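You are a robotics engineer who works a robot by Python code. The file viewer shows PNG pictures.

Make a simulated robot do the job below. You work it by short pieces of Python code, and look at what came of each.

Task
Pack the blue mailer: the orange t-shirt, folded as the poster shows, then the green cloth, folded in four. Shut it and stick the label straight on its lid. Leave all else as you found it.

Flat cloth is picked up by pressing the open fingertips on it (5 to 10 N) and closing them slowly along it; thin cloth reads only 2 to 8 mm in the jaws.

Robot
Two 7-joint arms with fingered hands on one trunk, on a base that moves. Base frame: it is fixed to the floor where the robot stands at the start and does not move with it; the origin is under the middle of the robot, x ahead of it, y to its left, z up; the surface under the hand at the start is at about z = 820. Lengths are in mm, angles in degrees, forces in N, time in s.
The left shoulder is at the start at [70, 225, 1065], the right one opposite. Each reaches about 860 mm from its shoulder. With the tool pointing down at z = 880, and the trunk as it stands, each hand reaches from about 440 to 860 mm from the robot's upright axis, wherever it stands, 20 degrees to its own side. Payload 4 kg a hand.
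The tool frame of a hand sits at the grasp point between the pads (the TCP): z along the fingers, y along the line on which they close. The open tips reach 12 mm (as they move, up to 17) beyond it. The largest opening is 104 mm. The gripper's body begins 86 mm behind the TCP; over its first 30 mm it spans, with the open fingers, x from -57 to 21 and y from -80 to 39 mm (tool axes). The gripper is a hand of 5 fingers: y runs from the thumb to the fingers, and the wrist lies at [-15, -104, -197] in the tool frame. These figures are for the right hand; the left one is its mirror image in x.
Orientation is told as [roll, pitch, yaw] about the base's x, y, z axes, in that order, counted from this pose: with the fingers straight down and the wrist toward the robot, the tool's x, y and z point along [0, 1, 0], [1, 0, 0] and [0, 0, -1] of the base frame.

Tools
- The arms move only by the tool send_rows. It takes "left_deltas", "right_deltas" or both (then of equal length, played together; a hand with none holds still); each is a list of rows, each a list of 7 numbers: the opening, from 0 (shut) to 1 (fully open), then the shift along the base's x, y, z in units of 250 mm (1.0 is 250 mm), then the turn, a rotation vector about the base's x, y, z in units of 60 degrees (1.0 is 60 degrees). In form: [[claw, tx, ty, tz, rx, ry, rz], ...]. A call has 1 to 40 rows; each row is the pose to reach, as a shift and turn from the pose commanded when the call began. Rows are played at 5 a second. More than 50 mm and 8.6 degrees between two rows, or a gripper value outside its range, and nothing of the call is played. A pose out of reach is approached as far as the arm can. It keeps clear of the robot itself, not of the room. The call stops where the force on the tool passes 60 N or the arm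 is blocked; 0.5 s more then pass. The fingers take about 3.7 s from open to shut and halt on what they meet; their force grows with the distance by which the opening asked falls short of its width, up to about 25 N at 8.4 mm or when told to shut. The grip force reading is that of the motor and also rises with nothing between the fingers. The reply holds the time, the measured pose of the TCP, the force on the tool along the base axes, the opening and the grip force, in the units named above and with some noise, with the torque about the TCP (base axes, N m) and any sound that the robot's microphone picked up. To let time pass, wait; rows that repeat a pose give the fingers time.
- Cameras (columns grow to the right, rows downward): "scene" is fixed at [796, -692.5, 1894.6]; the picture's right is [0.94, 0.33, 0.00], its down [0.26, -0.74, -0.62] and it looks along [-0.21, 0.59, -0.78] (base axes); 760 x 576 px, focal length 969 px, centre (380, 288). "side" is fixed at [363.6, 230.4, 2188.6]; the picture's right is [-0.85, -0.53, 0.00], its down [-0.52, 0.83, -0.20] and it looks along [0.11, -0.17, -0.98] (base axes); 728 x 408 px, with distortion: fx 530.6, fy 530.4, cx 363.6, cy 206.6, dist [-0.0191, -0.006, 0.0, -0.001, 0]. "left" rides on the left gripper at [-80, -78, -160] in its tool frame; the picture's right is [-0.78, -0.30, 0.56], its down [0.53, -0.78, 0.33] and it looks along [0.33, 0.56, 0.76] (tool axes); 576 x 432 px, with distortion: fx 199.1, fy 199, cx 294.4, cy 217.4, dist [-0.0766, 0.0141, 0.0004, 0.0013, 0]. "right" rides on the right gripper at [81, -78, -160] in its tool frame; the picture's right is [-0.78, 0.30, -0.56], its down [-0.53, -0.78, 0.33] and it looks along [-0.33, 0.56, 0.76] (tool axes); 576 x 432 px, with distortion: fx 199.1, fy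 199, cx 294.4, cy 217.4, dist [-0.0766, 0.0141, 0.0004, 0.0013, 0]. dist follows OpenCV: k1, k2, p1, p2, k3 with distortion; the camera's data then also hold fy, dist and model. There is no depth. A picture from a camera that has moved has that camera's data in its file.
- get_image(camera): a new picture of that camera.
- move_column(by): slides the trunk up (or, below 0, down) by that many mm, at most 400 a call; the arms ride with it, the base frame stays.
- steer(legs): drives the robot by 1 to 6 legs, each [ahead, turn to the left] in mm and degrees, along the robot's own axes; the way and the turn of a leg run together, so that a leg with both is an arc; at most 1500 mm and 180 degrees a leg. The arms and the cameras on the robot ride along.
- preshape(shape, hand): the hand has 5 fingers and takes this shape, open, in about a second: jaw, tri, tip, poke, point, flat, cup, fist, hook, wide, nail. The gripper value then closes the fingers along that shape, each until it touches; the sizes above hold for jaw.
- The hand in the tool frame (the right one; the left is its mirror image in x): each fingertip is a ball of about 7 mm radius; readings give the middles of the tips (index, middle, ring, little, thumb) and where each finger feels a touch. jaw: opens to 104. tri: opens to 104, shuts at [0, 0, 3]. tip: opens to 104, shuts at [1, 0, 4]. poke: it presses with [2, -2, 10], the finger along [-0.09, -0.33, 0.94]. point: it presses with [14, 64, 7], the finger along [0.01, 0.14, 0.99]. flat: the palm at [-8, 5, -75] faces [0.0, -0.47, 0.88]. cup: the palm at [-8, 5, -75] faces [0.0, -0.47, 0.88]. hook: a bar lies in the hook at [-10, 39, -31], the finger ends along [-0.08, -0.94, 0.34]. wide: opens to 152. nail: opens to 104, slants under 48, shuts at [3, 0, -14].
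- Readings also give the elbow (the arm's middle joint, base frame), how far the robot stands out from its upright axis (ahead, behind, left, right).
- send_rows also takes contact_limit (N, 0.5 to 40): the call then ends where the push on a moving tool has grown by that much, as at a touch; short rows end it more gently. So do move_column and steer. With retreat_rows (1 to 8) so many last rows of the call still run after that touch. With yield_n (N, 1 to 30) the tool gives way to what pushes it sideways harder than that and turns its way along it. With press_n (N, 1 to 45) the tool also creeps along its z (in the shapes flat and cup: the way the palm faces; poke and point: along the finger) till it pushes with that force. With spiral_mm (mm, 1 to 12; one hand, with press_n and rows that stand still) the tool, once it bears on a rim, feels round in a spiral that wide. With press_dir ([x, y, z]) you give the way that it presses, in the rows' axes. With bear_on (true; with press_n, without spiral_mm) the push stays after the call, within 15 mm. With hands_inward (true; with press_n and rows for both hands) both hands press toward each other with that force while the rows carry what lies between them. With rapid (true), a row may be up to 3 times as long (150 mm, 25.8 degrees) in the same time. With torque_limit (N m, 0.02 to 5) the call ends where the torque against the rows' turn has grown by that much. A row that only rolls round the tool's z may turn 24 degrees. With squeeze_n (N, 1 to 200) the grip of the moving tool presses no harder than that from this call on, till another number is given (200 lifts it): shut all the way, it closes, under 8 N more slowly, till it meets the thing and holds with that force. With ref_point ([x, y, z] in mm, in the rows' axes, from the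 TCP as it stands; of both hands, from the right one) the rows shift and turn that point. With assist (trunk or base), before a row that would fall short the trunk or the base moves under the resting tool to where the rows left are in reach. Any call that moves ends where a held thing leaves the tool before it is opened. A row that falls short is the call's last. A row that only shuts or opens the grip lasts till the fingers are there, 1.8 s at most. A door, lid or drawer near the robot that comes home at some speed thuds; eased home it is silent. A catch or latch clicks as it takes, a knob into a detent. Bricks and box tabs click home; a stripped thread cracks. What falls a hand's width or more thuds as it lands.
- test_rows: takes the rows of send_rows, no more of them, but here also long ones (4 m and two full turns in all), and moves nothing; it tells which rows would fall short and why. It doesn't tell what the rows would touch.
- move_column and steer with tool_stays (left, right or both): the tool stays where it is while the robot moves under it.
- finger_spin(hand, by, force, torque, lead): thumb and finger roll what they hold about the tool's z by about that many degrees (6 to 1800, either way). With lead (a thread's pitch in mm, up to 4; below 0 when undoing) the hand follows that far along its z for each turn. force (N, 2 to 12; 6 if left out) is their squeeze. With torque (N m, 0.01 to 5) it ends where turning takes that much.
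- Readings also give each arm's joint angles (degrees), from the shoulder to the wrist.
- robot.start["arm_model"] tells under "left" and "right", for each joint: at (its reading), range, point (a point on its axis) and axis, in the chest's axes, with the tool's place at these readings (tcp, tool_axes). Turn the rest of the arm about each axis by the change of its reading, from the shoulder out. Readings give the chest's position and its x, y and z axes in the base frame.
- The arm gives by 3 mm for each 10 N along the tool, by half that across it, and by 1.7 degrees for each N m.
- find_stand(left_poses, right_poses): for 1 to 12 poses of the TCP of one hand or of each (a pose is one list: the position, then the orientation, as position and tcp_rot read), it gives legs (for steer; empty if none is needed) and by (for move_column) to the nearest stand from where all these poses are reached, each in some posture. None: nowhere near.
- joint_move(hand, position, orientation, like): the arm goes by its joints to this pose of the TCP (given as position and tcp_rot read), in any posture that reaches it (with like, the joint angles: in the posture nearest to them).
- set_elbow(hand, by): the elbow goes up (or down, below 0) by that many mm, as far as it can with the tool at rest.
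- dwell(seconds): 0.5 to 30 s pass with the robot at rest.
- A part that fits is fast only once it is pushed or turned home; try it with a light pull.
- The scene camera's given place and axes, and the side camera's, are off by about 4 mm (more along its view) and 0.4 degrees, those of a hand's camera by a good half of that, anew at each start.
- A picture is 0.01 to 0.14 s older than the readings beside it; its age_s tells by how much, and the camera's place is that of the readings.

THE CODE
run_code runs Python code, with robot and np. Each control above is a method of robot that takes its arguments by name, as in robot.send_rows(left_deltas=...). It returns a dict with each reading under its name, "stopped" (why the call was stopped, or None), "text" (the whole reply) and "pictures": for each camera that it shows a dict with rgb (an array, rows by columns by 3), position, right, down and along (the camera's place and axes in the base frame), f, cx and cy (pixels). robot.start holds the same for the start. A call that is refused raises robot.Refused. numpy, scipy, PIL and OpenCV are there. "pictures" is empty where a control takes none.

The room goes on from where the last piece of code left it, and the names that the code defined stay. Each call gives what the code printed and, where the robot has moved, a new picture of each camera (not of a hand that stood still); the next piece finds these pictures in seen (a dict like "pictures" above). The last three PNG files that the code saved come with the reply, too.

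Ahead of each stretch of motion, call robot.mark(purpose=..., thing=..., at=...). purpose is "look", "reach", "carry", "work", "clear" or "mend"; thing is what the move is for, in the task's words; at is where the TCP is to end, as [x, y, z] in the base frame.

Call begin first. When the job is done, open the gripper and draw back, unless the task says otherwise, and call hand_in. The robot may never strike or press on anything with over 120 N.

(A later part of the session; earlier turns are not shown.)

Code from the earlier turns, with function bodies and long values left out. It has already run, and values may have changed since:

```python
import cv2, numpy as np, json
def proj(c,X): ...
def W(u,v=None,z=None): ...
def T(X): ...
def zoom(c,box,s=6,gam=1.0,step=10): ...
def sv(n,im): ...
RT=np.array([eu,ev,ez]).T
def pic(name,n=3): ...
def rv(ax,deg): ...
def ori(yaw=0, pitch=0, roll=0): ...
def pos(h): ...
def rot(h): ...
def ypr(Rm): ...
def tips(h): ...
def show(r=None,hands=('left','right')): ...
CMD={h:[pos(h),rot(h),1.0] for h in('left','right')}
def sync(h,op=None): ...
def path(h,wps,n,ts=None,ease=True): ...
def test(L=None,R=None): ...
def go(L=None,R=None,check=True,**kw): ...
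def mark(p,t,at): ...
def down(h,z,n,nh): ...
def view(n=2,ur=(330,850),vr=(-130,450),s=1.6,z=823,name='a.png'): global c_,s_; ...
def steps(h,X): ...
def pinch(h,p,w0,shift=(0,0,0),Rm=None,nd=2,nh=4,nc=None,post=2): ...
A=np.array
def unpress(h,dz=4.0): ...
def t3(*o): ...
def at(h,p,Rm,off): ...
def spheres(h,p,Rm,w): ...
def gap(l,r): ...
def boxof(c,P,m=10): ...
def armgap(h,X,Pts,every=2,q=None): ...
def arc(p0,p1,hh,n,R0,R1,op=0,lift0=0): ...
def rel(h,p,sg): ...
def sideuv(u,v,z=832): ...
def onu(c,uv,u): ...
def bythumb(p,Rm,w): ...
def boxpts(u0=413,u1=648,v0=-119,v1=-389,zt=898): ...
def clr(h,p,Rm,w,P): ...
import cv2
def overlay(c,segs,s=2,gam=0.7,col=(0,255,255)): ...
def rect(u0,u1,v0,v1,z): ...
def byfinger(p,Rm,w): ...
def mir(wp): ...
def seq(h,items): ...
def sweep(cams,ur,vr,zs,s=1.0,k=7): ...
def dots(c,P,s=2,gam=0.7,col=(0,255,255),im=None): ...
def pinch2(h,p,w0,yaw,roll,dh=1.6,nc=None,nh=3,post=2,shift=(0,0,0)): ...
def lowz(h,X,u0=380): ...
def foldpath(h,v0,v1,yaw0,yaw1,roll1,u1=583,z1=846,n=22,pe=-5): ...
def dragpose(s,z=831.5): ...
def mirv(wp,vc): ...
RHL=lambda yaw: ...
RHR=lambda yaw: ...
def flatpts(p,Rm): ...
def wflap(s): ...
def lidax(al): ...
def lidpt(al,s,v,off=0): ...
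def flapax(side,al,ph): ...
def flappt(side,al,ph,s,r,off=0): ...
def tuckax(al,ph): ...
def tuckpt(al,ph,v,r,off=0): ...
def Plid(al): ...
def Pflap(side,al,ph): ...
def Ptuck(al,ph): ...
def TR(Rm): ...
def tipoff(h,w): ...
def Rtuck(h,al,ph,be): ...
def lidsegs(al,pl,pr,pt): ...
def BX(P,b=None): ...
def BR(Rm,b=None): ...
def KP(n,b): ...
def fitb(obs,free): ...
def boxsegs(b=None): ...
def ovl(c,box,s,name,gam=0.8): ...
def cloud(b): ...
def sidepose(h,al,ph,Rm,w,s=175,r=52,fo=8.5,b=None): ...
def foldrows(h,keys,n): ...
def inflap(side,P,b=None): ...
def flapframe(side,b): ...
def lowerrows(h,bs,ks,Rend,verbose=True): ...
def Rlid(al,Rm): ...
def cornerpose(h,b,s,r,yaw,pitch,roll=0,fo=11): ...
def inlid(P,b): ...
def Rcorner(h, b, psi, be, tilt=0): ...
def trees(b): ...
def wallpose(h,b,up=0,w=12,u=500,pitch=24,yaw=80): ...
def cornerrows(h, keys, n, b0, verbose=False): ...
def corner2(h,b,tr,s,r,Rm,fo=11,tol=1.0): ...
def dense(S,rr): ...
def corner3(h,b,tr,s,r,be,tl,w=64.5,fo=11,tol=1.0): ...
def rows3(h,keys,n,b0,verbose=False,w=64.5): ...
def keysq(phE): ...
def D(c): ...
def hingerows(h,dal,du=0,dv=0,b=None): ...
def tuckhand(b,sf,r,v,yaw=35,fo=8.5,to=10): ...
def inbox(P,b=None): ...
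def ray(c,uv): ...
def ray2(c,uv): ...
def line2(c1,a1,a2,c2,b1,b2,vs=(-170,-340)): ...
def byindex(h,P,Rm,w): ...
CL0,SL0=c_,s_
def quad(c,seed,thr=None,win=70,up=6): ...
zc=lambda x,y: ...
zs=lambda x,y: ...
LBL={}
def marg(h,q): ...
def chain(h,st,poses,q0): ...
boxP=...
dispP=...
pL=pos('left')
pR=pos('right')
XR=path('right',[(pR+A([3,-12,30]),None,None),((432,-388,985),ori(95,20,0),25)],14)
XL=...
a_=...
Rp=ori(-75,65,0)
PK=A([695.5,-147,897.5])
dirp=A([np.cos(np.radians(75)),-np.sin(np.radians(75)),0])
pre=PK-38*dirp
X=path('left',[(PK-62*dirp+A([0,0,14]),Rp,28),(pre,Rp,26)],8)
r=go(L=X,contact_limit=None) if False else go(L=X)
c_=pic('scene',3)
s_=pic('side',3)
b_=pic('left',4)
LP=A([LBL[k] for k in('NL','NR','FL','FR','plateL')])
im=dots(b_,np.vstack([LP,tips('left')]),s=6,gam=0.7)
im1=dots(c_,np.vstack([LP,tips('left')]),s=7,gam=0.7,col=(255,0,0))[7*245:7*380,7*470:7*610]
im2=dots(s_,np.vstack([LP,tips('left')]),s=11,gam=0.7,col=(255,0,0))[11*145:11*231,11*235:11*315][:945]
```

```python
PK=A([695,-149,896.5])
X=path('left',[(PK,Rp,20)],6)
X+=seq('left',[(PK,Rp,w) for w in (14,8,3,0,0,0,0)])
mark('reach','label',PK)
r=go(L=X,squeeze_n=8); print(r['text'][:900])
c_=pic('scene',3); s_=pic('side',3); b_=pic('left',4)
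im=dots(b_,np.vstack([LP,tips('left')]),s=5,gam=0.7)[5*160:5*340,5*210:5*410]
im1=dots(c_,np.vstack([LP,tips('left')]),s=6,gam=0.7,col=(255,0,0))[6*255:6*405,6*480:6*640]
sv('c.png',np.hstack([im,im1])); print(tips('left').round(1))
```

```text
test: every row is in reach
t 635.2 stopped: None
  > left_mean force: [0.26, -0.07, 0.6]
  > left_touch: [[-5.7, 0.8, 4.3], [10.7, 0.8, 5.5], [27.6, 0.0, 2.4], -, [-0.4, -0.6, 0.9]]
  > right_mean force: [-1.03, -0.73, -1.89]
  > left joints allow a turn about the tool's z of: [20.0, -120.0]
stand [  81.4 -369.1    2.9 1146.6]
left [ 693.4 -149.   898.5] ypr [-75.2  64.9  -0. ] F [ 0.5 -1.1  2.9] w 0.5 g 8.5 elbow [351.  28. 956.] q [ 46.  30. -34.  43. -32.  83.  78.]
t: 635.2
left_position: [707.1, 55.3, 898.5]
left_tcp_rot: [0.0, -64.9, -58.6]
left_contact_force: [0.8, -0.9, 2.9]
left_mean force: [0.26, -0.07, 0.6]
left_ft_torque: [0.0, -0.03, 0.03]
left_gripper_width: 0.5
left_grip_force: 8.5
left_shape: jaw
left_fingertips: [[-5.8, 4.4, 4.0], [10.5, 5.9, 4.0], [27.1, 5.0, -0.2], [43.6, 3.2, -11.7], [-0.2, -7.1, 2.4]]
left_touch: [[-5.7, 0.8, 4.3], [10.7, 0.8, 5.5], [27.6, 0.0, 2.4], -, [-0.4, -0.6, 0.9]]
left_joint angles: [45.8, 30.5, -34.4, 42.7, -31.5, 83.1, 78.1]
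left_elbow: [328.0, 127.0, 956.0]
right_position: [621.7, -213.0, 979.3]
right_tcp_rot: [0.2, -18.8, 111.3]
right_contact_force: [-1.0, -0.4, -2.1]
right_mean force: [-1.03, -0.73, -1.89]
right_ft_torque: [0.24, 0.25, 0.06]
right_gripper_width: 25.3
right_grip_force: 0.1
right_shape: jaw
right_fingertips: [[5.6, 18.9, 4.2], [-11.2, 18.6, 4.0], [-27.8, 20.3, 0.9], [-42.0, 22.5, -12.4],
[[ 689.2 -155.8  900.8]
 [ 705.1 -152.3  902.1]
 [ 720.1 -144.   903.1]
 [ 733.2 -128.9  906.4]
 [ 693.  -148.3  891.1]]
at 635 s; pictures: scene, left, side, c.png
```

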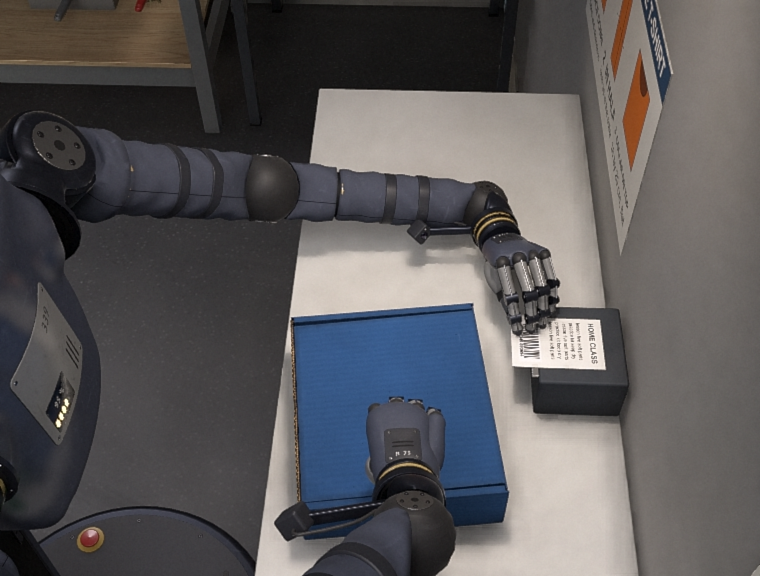

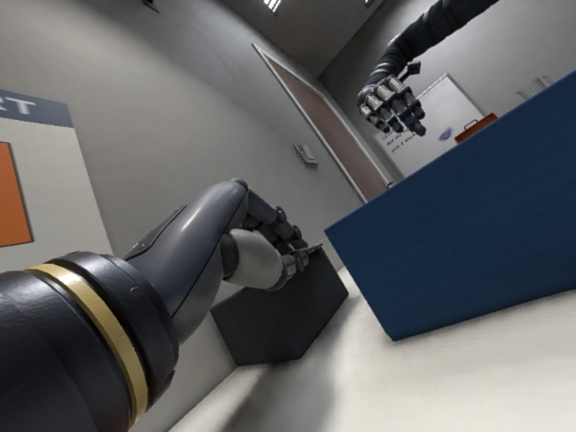

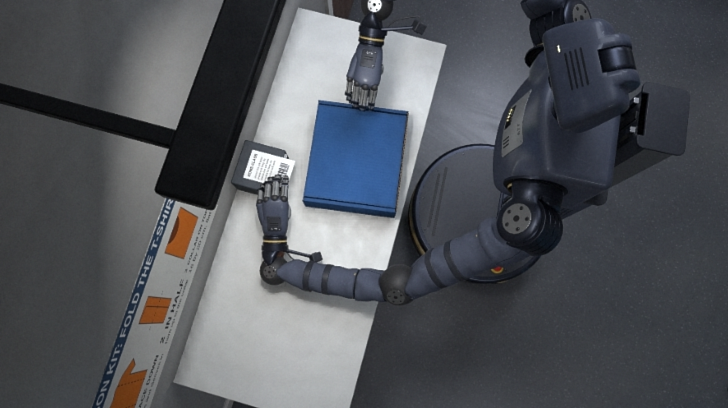

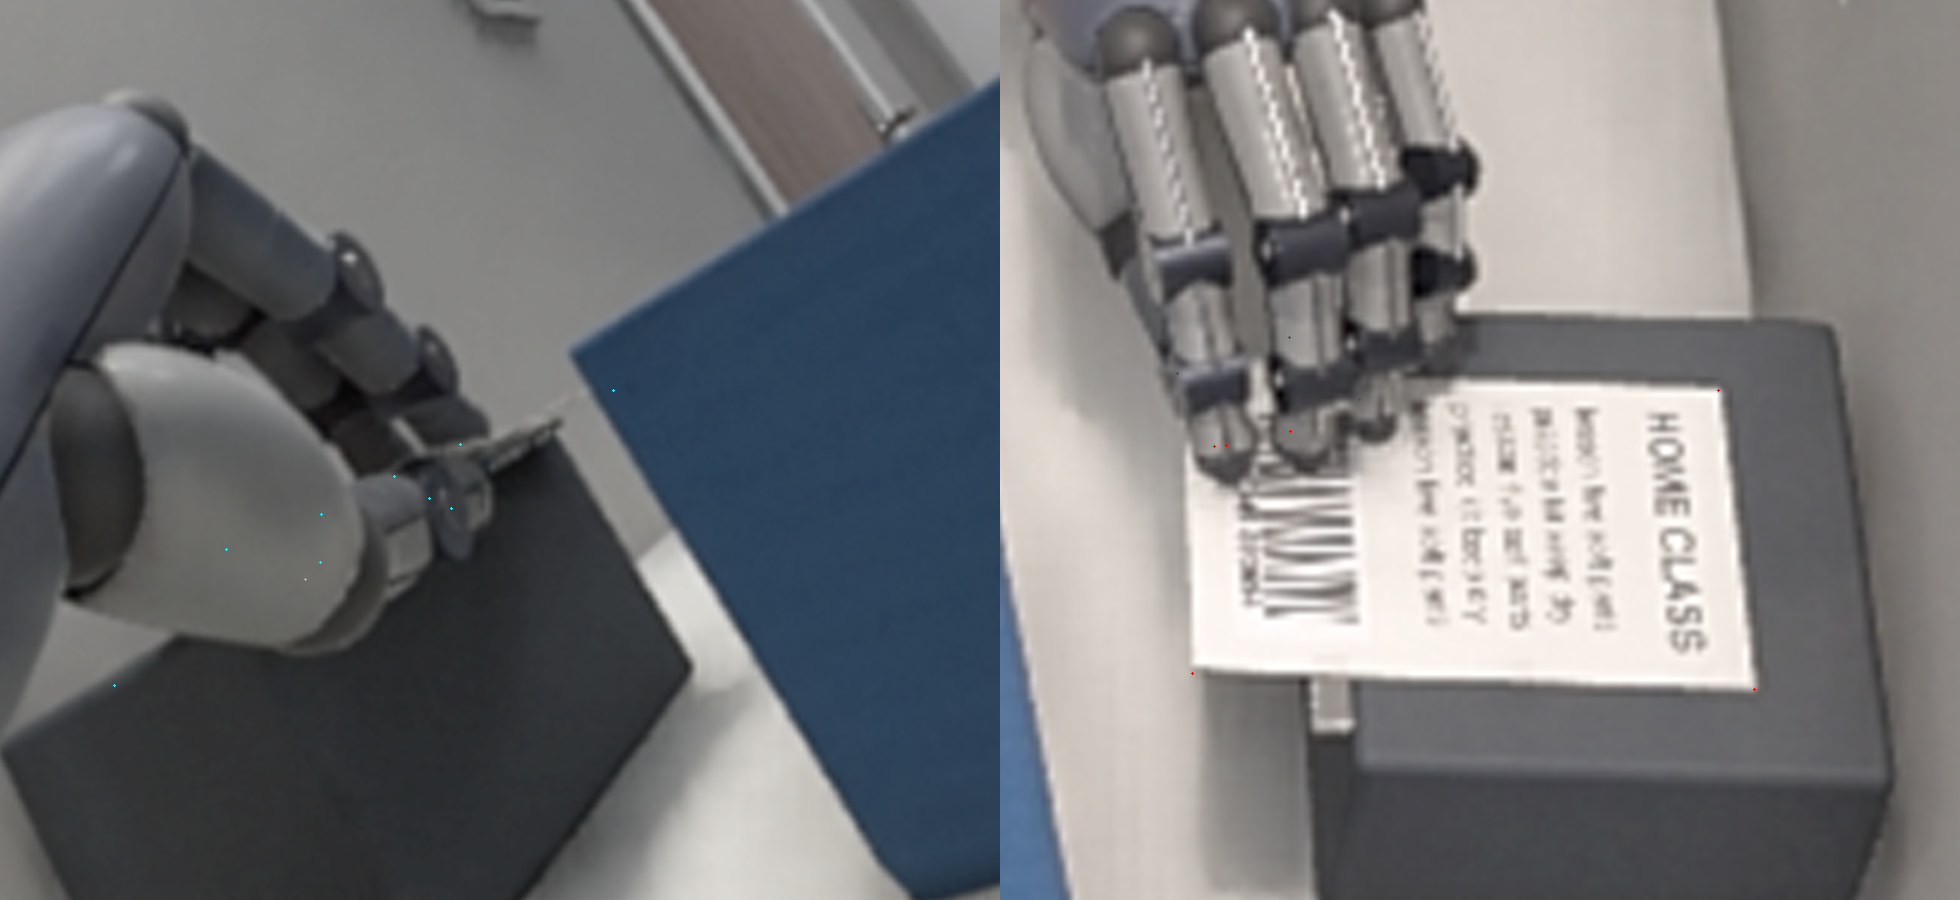

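```python
X=path('left',[(PK+A([1,0,14]),Rp,0),(PK+A([3,0,30]),Rp,0)],8)
mark('work','label',PK+A([3,0,30]))
r=go(L=X,contact_limit=9); print(r['text'][:520])
def lk(box=(470,240,640,400)):
    global c_,s_,b_,a_
    c_=pic('scene',3); s_=pic('side',3); b_=pic('left',4)
    im=dots(b_,tips('left'),s=5,gam=0.7)[5*150:5*330,5*200:5*400]
    im1=zoom(c_,box,900/(box[3]-box[1]),0.8)[:900]
    sv('c.png',np.hstack([im[:im1.shape[0]],im1])[:,:2040]); print(tips('left').round(1))
lk()
```

```text
test: every row is in reach
t 637.2 stopped: None
  > left_touch: [[-5.5, 1.7, 4.1], [11.0, -0.8, 2.8], [27.2, -0.4, 0.6], -, [-0.3, 0.7, 2.5]]
  > left joints allow a turn about the tool's z of: [30.0, -80.0]
stand [  81.6 -369.     2.9 1146.5]
left [ 696.3 -148.3  927.2] ypr [-74.9  64.8  -0.3] F [-2.2 -0.8  0.8] w 0.6 g 7.7 elbow [348.  38. 962.] q [ 46.  32. -34.  48. -31.  80.  82.]
t: 637.2
left_position: [709.7, 56.8, 927.2]
left_tcp_rot: [-0.3, -64.8, -58.3]
left_contact_force: [-1.9, -1.4, 0.8]
left_ft_torque: [0.12, 0.11, 0.26]
left_gripper_width: 0.6
left_grip_force: 7.7
left_shape: jaw
left_fingertips: [[-5.8, 4.4, 4.0], [11.2, 5.5, 2.9], [27.1, 5.0, -0.2], [43.6, 3.2, -11.7], [-0.4, -6.3, 2.0]]
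left_touch: [[-5.5, 1.7, 4.1], [11.0, -0.8, 2.8], [27.2, -0.4, 0.6], -, [-0.3, 0.7, 2.5]]
left_joint angles: [46.4, 32.5, -34.2, 47.8, -31.1, 80.2, 81.9]
left_elbow: [323.0, 136.0, 962.0]
right_
[[ 692.2 -155.1  929.5]
 [ 708.5 -150.3  930.9]
 [ 723.1 -143.3  931.7]
 [ 736.2 -128.2  935. ]
 [ 695.7 -147.6  920.6]]
at 637 s; pictures: scene, left, side, c.png
```

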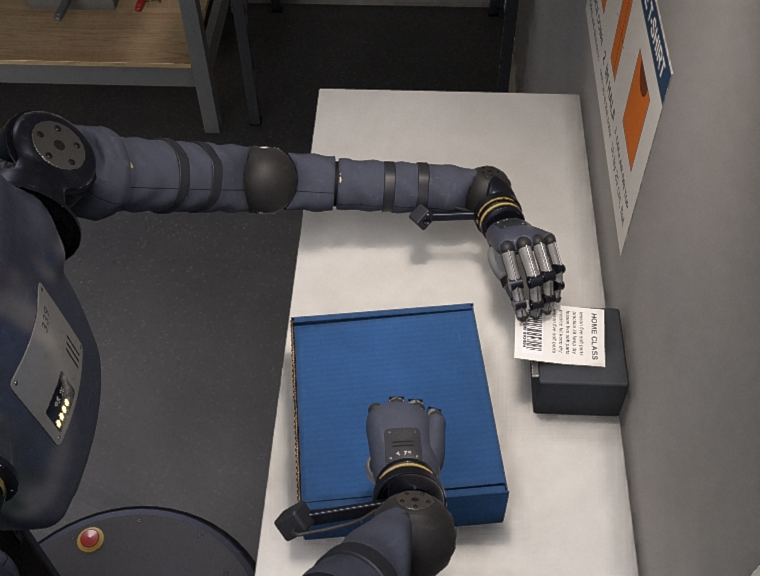

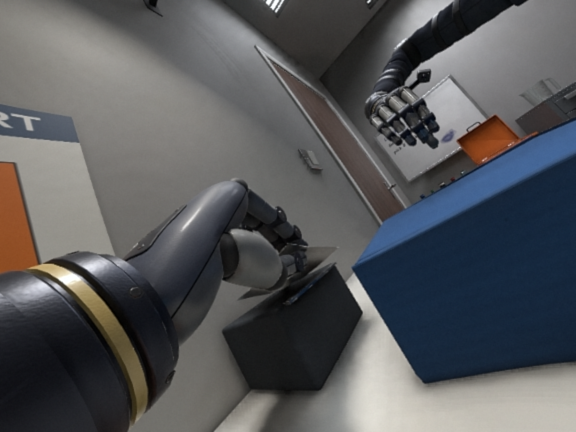

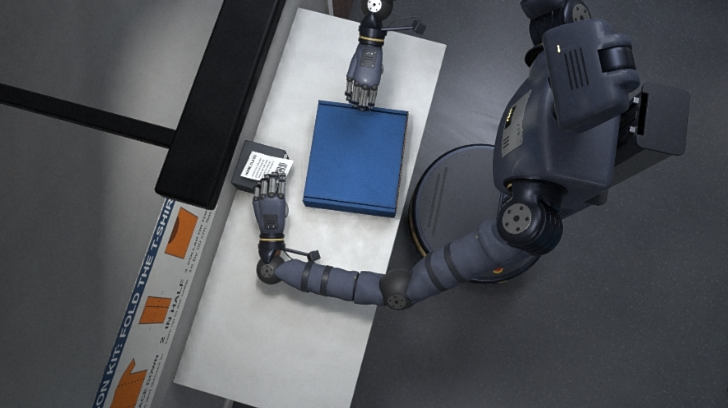

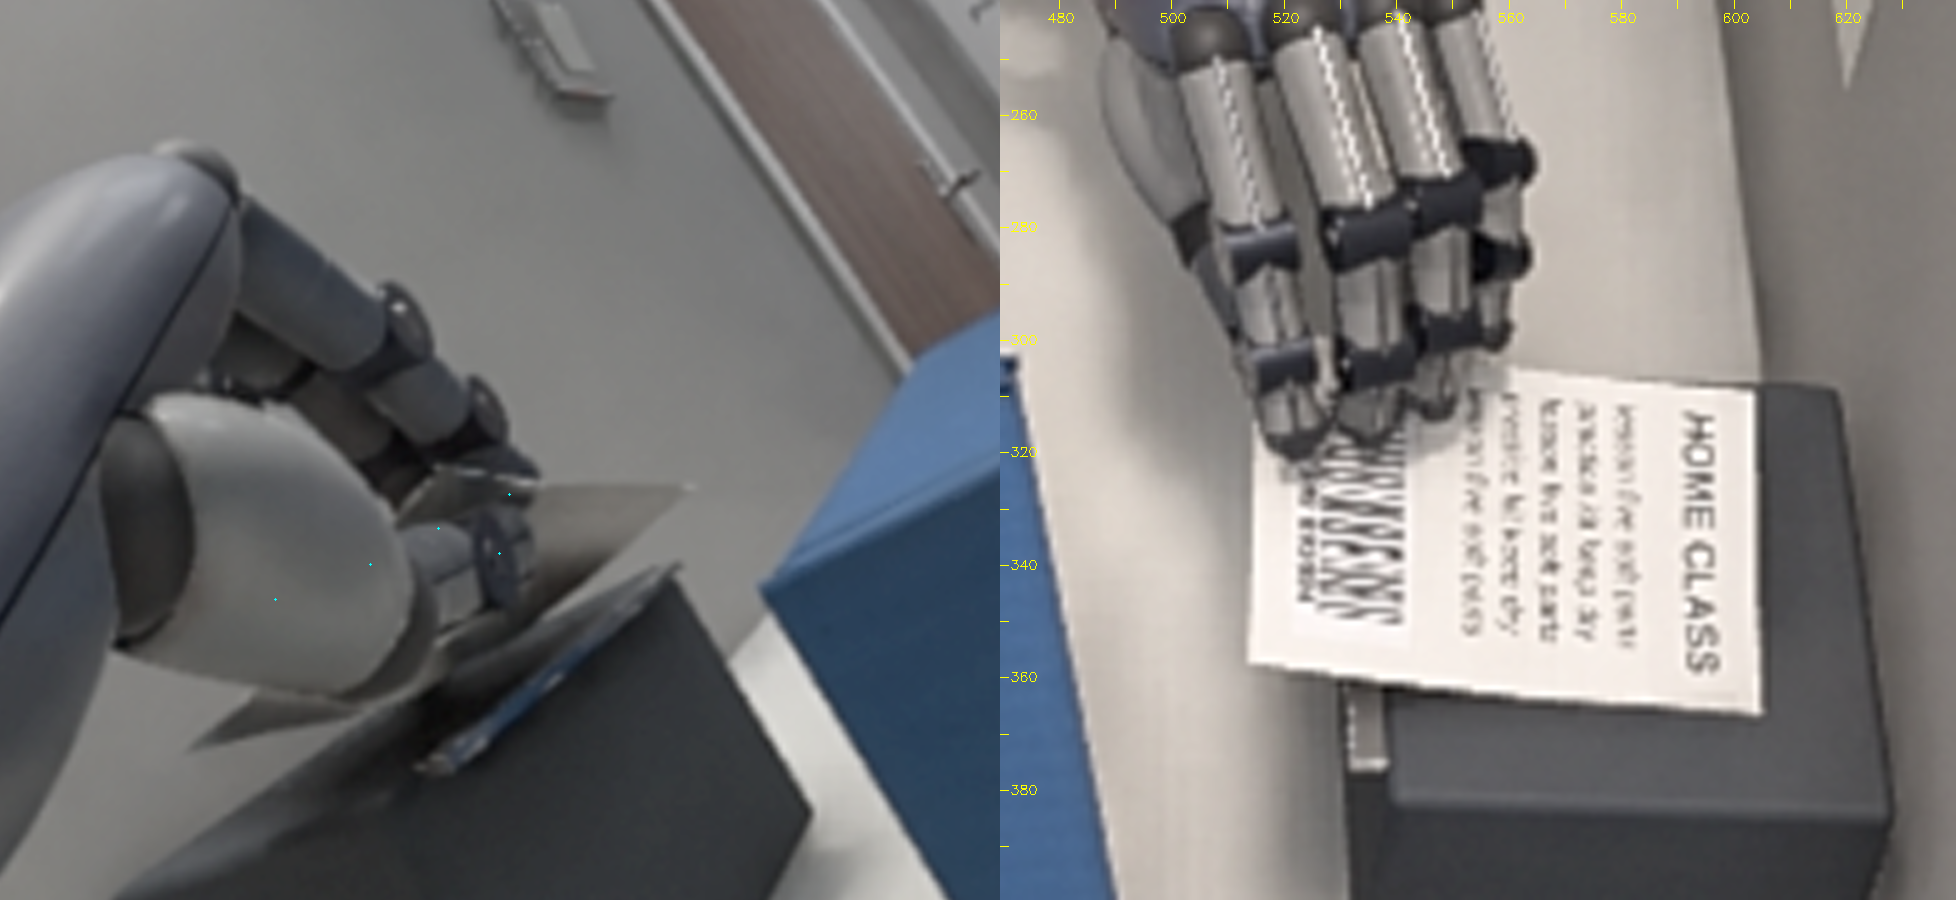

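```python
sv('a.png',np.hstack([zoom(c_,(495,285,640,415),6,0.8),zoom(s_,(222,128,315,206),10,0.8)]))
```

```text
at 637 s; pictures: a.png
```

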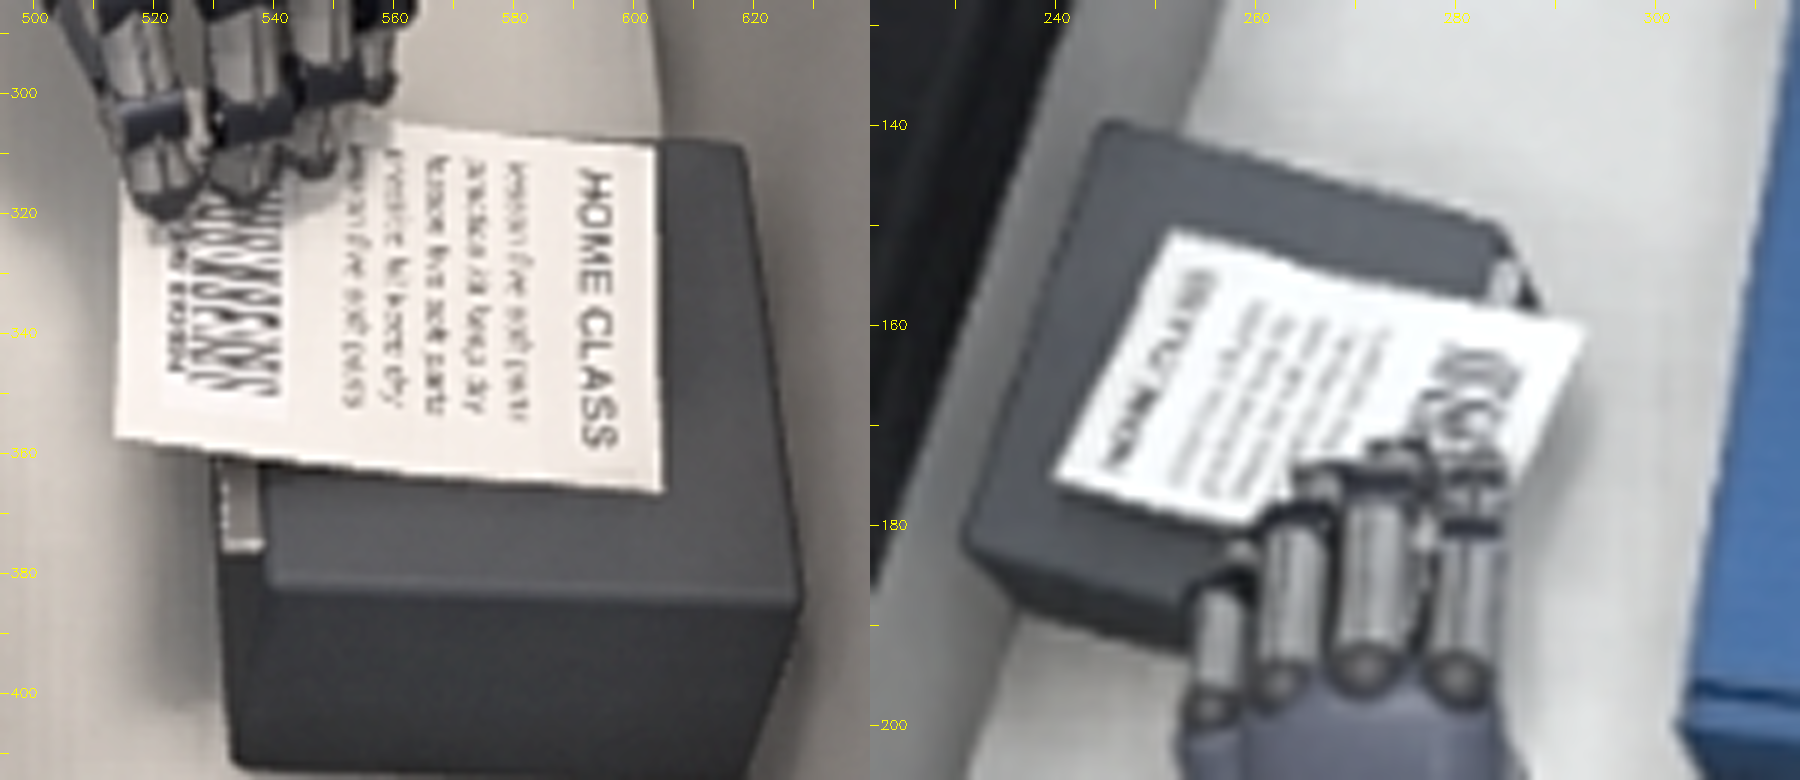

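```python
zc=lambda x,y:(495+x/6-.5,285+y/6-.5)
for n,a,b in (('NR',(113,437),(1587,325)),('FL',(657,146),(1053,476)),('FR',(663,493),(1171,227))):
    t3((c_,zc(*a)),(s_,zs(*b)))
t3((c_,zc(113,437)),(s_,zs(1587,325)),(b_,(200+694/5-.5,150+486/5-.5)))
t3((c_,zc(657,146)),(s_,zs(1053,476)),(b_,(200+188/5-.5,150+752/5-.5)))
```

```text
[ 684.2 -205.4  909. ] [0.1, 0.1]
[ 800.2 -131.1  915.7] [0.5, 0.5]
[ 797.7 -205.6  895.4] [0.4, 0.4]
[ 684.  -205.7  910.4] [0.6, 0.6, 0.5]
[ 799.6 -132.1  916.4] [0.9, 1.1, 1.5]
at 637 s; pictures: none, as the robot has not moved
```

```python
def edge_line(c,P0,P1,z,half=5,sign=None,n=40,ch=None):
    # fit a straight image edge near the table segment P0-P1 on plane z; returns yaw and offset
    P0=A(P0,float);P1=A(P1,float);d=(P1-P0)/np.linalg.norm(P1-P0);nn=A([-d[1],d[0]])
    g=c['rgb'].astype(np.float32); g=g[...,0] if ch is None else g[...,ch]
    ss=np.linspace(-half,half,81);out=[]
    for t in np.linspace(0,1,n):
        Q=P0+(P1-P0)*t+ss[:,None]*nn
        uv=proj(c,W(np.c_[Q,np.full(len(ss),z)])).astype(np.float32)
        pr=cv2.remap(g,uv[:,0][None],uv[:,1][None],cv2.INTER_LINEAR)[0]
        gr=np.gradient(pr)
        gr=np.abs(gr) if sign is None else np.clip(sign*gr,0,None)
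        w=np.clip(gr-0.4*gr.max(),0,None)
        if w.sum()>0: out.append(P0+(P1-P0)*t+(w@ss/w.sum())*nn)
    out=A(out);m=out.mean(0);vv=np.linalg.svd(out-m)[2][0]; vv=vv*np.sign(vv@d)
    res=(out-m)@A([-vv[1],vv[0]])
    return round(np.degrees(np.arctan2(vv[1],vv[0])),2),m.round(1),round(res.std(),2)
for nm,c in(('scene',CL0),('side',SL0)):
    print(nm,'rear',edge_line(c,BX(A([648,-140,901.]))[:2],BX(A([648,-370,901.]))[:2],900))
print('scene left',edge_line(CL0,BX(A([520,-119,901.]))[:2],BX(A([640,-119,901.]))[:2],901), edge_line(c_,BX(A([420,-119,901.]))[:2],BX(A([640,-119,901.]))[:2],901))
print('side right',edge_line(SL0,BX(A([420,-389,901.]))[:2],BX(A([640,-389,901.]))[:2],901))
def RTB(ax,deg): return RT@rv(ax,deg)@RT.T
Rh=RTB([0,0,1],7.8)@RTB([0,1,0],-8)@RTB([1,0,0],10)@Rp
print(ypr(Rh) if ypr.__code__.co_argcount==1 else '')
p0=CMD['left'][0].copy()
HV=A([487,-243,968.])
XL=path('left',[(p0+A([-8,0,32]),Rp,0),((630,-175,985),None,0),(HV,Rh,0)],18)
Rr=ori(97.8,0,0)
XR=path('right',[((533,-425,940),Rr,10)],18)
print(steps('left',XL),[clr('left',p,R_,0,boxP)[0] for p,R_,w in XL]); print([clr('right',p,R_,w*104,boxP)[0] for p,R_,w in XR])
print(clr('left',HV-[0,0,41],Rh,0,boxP))
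test(XL,XR)
```

```text
scene rear (np.float64(-82.14), array([ 653.5, -247.6]), np.float64(0.19))
side rear (np.float64(-82.28), array([ 652.8, -247.7]), np.float64(0.43))
scene left (np.float64(7.9), array([ 568.3, -125.5]), np.float64(0.23)) (np.float64(7.9), array([ 518.7, -132.1]), np.float64(0.24))
side right (np.float64(7.73), array([ 555. , -396.7]), np.float64(0.41))
[-82.8  56.   18.7]
(np.float64(20.1), np.float64(1.8)) [39, 42, 46, 48, 48, 51, 55, 55, 55, 55, 55, 55, 55, 53, 52, 50, 48, 46]
[59, 58, 57, 55, 54, 52, 51, 49, 48, 47, 44, 41, 38, 36, 34, 32, 31, 31]
(5, 26)
test: every row is in reach
at 637 s; pictures: scene, side
```

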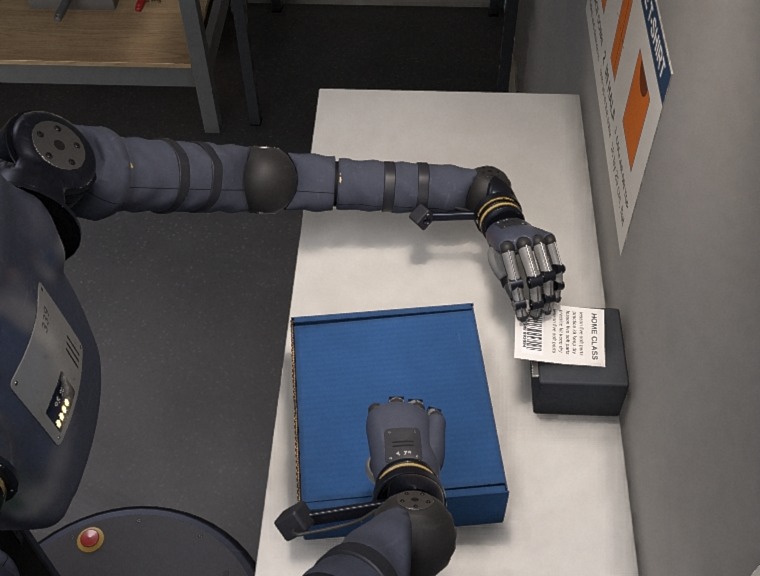

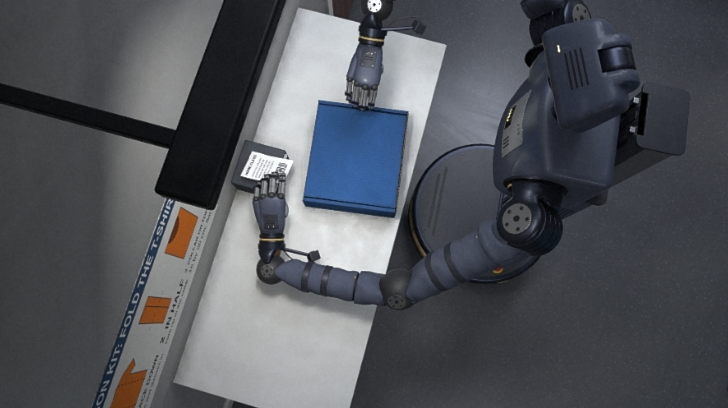

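```python
HV=A([487,-243,974.])
XL=path('left',[(p0+A([-8,0,34]),Rp,0),((630,-175,990),None,0),(HV,Rh,0)],18)
mark('carry','label',HV-[0,0,46])
r=go(XL,XR); print(r['text'][:520])
c_=pic('scene',4); s_=pic('side',4); b_=pic('left',4); a_=pic('right',4)
sv('a.png',np.hstack([zoom(c_,(325,290,485,440),6,0.8),zoom(s_,(310,110,410,200),10,0.8)]))
sv('c.png',np.hstack([zoom(b_,(200,160,400,340),5,0.7),zoom(a_,(180,130,380,310),5,0.7)]))
```

```text
test: every row is in reach
t 641.4 stopped: None
  > left_touch: [[-5.8, 0.5, 2.6], [11.8, -0.9, 2.7], [27.1, -1.8, -0.2], -, [0.8, -0.2, 2.2]]
  > left joints allow a turn about the tool's z of: [190.0, -50.0]
  > right joints allow a turn about the tool's z of: [20.0, -320.0]
stand [  81.7 -368.9    2.9 1146.2]
left [ 485.4 -243.1  975.5] ypr [-83.   56.   18.8] F [ 0.8 -0.7 -1.2] w 0.6 g 8.2 elbow [156. 145. 981.] q [  4.  61. -21. 126. -33.  30.  82.]
right [ 531.6 -425.   940.7] ypr [98.   0.1 -0.1] F [-2.2  0.7 -0.1] w 12.4 g 0.1 elbow [ 413. -766. 1271.] q [ 120.   37. -131.  109.  -37.   37.  121.]
t: 641.4
left_position: [534.6, -94.3, 975.5]
left_tcp_rot: [18.8, -56.0, -66.4]
left_contact_force: [1.0, -0.4, -1.2]
left_ft_torque: [-0.19, -0.21, 0.09]
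left_gripper_width: 0.6
left_grip_force: 8.2
left_shape: jaw
left_fingertips: [[-6.0, 5.2, 4.3], [11.2, 5.1, 3.7], [28.1, 3.9, -0.7], [43.6, 3.2, -11.7], [-0.4, -6.3, 2.0]]
left_touch: [[-5.8, 0.5, 2.6], [11.8, -0.9, 2.7], [27.1, -1.8, -0.2], -, [0.8, -0.2, 2.2]]
left_joint angles: [4.1, 60.8, -21.2, 126.0, -32.6, 29.7, 81.8]
left_elbow: [108.0, 183.0, 981.0]
ri
at 641 s; pictures: scene, right, left, side, a.png, c.png
```

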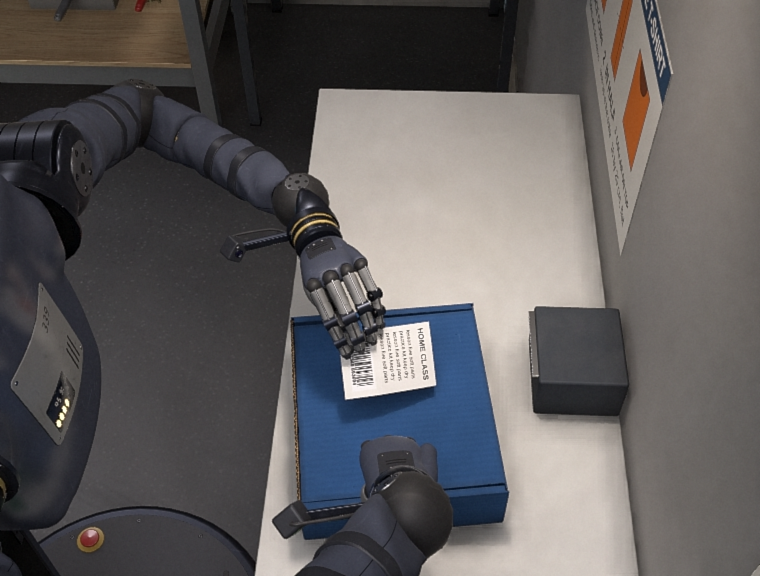

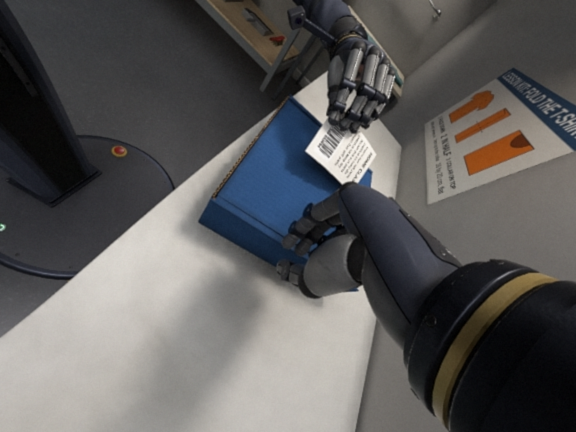

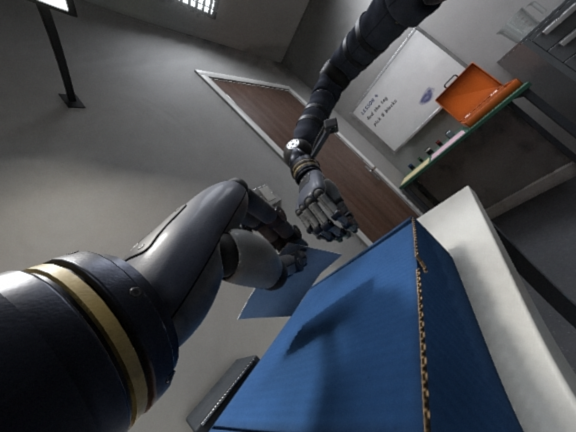

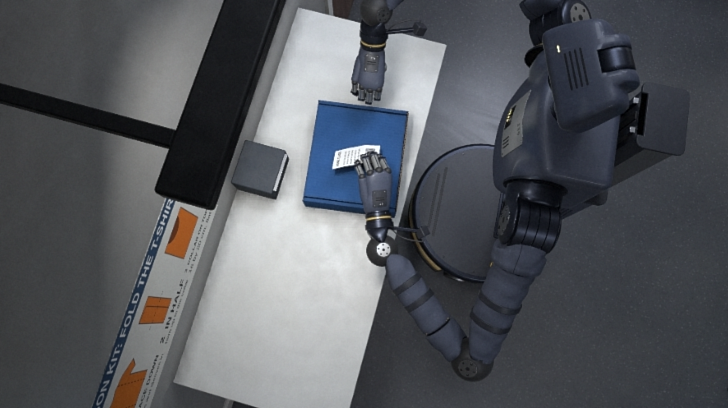

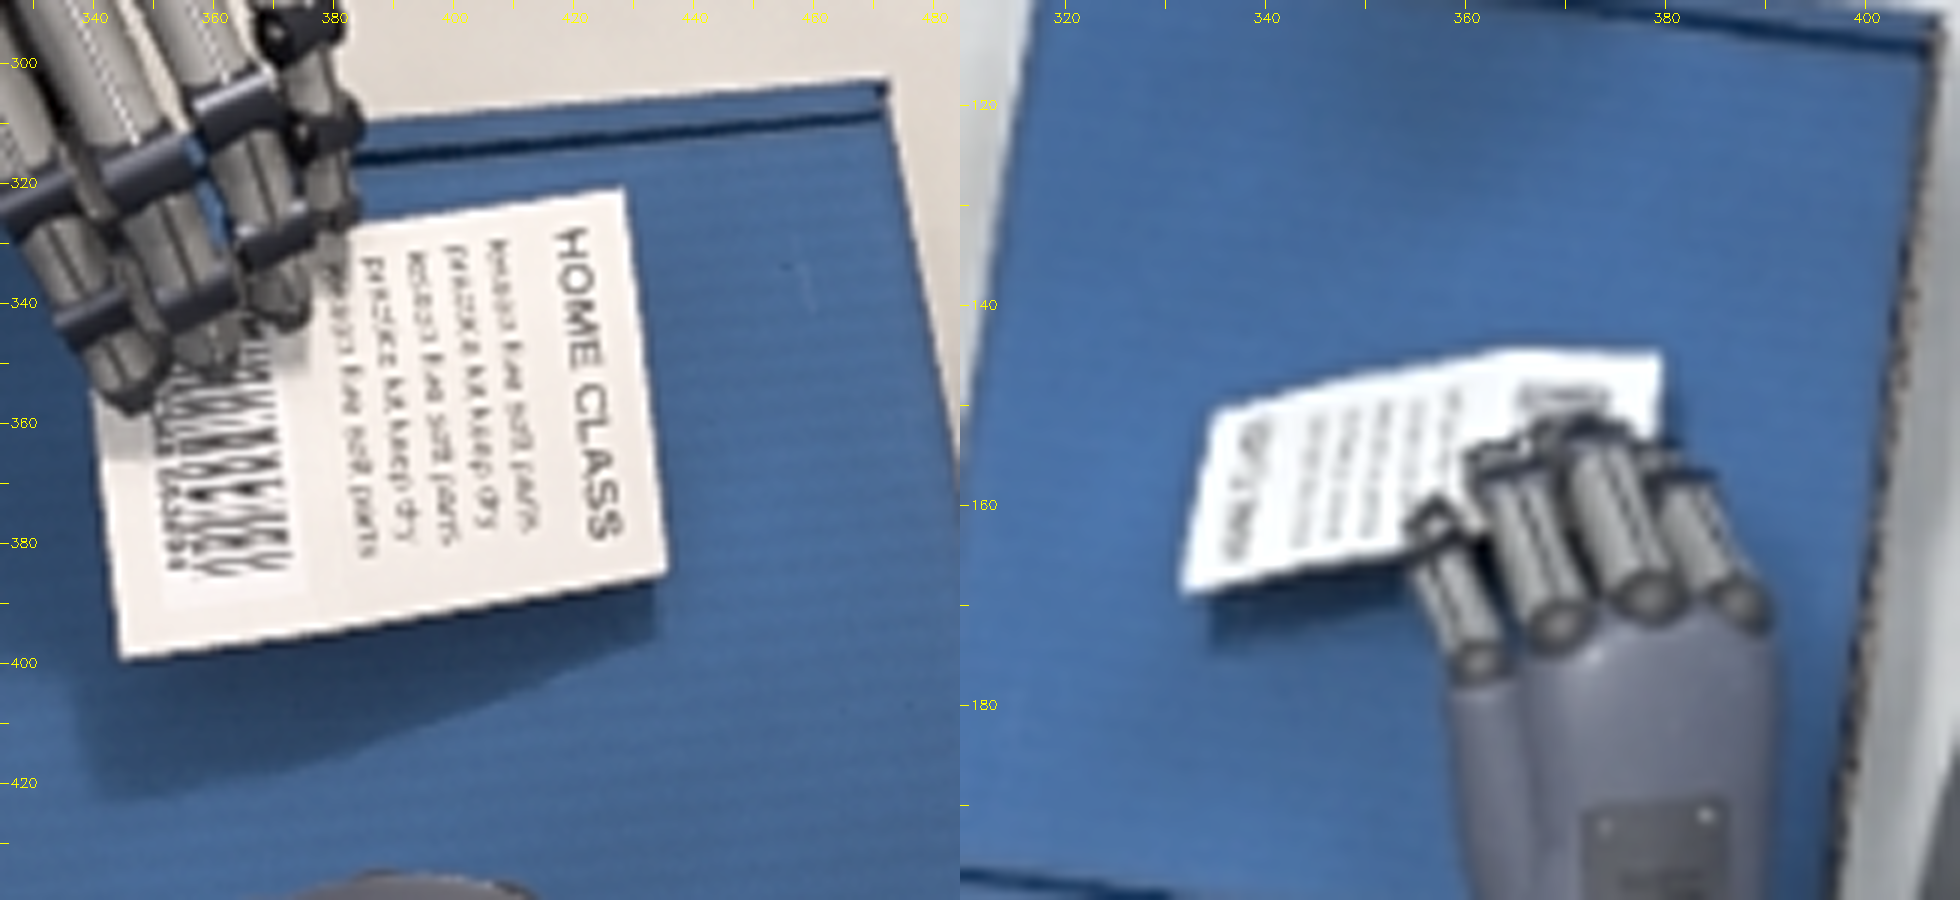

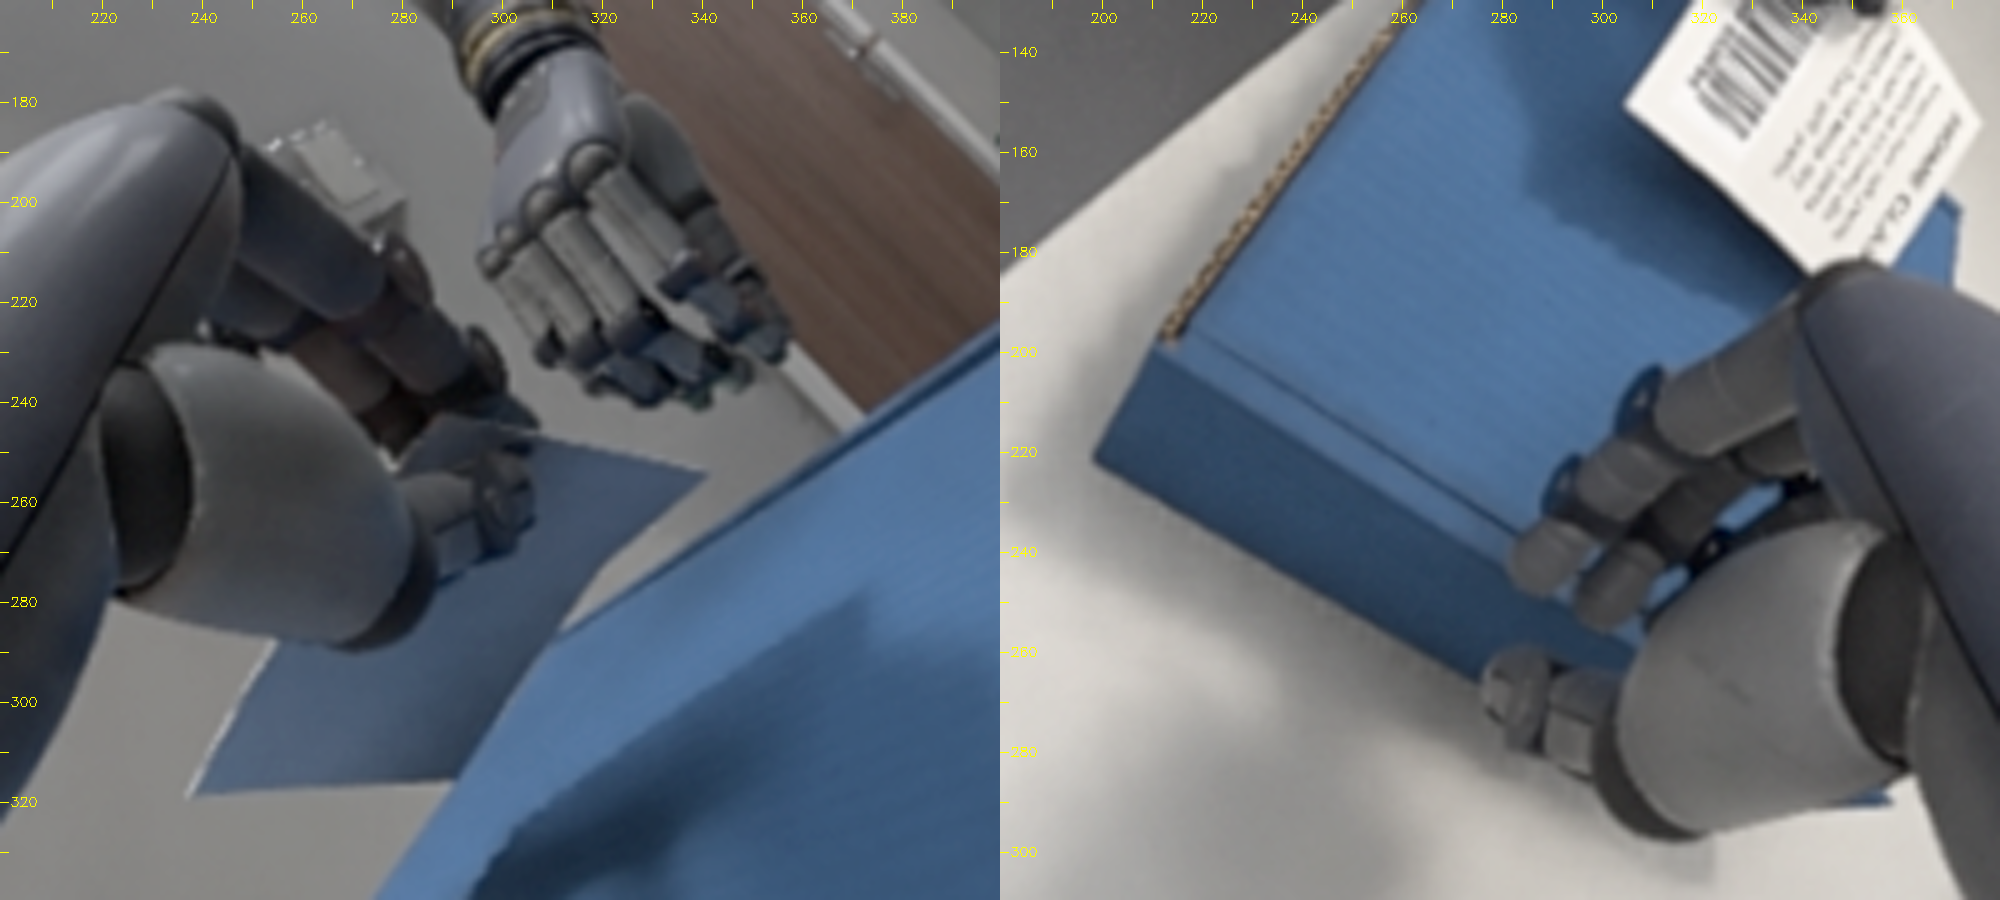

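```python
zc=lambda x,y:(325+x/6-.5,290+y/6-.5); zs=lambda x,y:(310+(x-960)/10-.5,110+y/10-.5)
zb=lambda x,y:(200+x/5-.5,160+y/5-.5); za=lambda x,y:(180+(x-1000)/5-.5,130+y/5-.5)
Q={}
Q['NR']=t3((c_,zc(121,660)),(s_,zs(1663,352)),(b_,zb(708,474)),(a_,za(1624,105)))
Q['FL']=t3((c_,zc(625,186)),(s_,zs(1181,597)),(b_,zb(187,798)),(a_,za(1983,122)))
Q['FR']=t3((c_,zc(668,573)),(s_,zs(1215,411)))
t3((c_,zc(121,660)),(s_,zs(1663,352))); t3((c_,zc(625,186)),(s_,zs(1181,597)))
ax=Q['FR']-Q['FL']; print('short edge',np.linalg.norm(ax),ax/np.linalg.norm(ax),'tilt',np.degrees(np.arcsin(-ax[2]/np.linalg.norm(ax))),'yaw',np.degrees(np.arctan2(ax[1],ax[0]))+90)
lg=Q['FR']-Q['NR']; print('long chord',np.linalg.norm(lg),lg,'yaw',np.degrees(np.arctan2(lg[1],lg[0])), 'dot',lg@ax/np.linalg.norm(ax)/np.linalg.norm(lg))
print(tips('left').round(1))
```

```text
[ 483.3 -292.4  939.6] [1.1, 0.5, 1.3, 1.1]
[ 577.1 -194.6  965.6] [1.6, 1.0, 1.2, 1.2]
[ 589.  -254.7  916.8] [0.4, 0.4]
[ 483.4 -292.6  938. ] [0.4, 0.4]
[ 577.9 -194.   963.5] [0.7, 0.7]
short edge 78.34600207919632 [ 0.2 -0.8 -0.6] tilt 38.567406676141445 yaw 11.207376303954902
long chord 114.51395959166906 [105.7  37.7 -22.8] yaw 19.616075660740144 dot 0.012000027120880129
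[[ 482.1 -251.4  976.5]
 [ 497.4 -244.4  979.8]
 [ 510.8 -234.1  984.2]
 [ 520.3 -219.6  992.2]
 [ 485.4 -241.2  969.1]]
at 641 s; pictures: none, as the robot has not moved
```

```python
Q['NR']=A([483.4,-292.5,938.5]);Q['FL']=A([577.7,-194.2,964.])
sdir=(Q['FR']-Q['FL']);sdir/=np.linalg.norm(sdir)
def onplane(c,uv,P0,nn):
    d=T(ray(c,A([uv],float)))[0];o=T(c['position']);return o+d*((P0-o)@nn/(d@nn))
E=A([onplane(s_,zs(*p),Q['FR'],sdir) for p in((1663,352),(1580,349),(1505,349),(1440,360),(1370,372),(1290,391),(1215,411))]); print(E.round(1))
E2=A([onplane(b_,zb(*p),Q['FR'],sdir) for p in((708,474),(655,520),(603,565),(552,642),(500,715),(458,778))]); print(E2.round(1))
pm=pos('left');Rm=rot('left')
def Rt(ax,deg): return rv(ax,deg)
for a_s in(0,4,8):
  for a_l in(-4,):
    ld=np.cross([0,0,1],sdir);ld/=np.linalg.norm(ld)   # horizontal long direction
    M=Rt(ld,a_l)@Rt(sdir,a_s)
    s2=M@sdir; yw=np.degrees(np.arctan2(s2[1],s2[0]))+90
    M=Rt([0,0,1],7.85-yw)@M
    Ee=(E-pm)@M.T; Rn=RT@M@RT.T@Rm
    z0=899.5-Ee[0,2]
    print(a_s,a_l,'ld',ld.round(2),'edge dz',Ee[:,2].round(1),'TCPz',round(z0,1),ypr(Rn),clr('left',A([487,-243,z0]),Rn,0,boxP))
```

```text
[[ 482.9 -292.1  939.4]
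 [ 503.  -287.7  938.5]
 [ 521.  -283.2  937.1]
 [ 536.1 -277.4  933.3]
 [ 552.5 -271.1  929.1]
 [ 571.1 -262.9  923. ]
 [ 588.6 -254.7  916.8]]
[[ 484.7 -292.5  940.3]
 [ 502.5 -288.4  939.3]
 [ 521.3 -284.1  938.3]
 [ 544.  -274.6  931.5]
 [ 568.3 -265.   925. ]
 [ 589.6 -256.   918.6]]
0 -4 ld [ 1.   0.2 -0. ] edge dz [-32.7 -33.6 -35.1 -39.1 -43.5 -49.9 -56.5] TCPz 932.2 [-86.2  60.   19.3] (4, 27)
4 -4 ld [ 1.   0.2 -0. ] edge dz [-33.3 -33.1 -33.5 -36.5 -39.9 -45.1 -50.6] TCPz 932.8 [-94.   59.5  25.9] (4, 27)
8 -4 ld [ 1.   0.2 -0. ] edge dz [-34.  -32.5 -31.8 -34.  -36.3 -40.4 -44.7] TCPz 933.5 [-101.6   58.6   32.1] (3, 27)
at 641 s; pictures: none, as the robot has not moved
```

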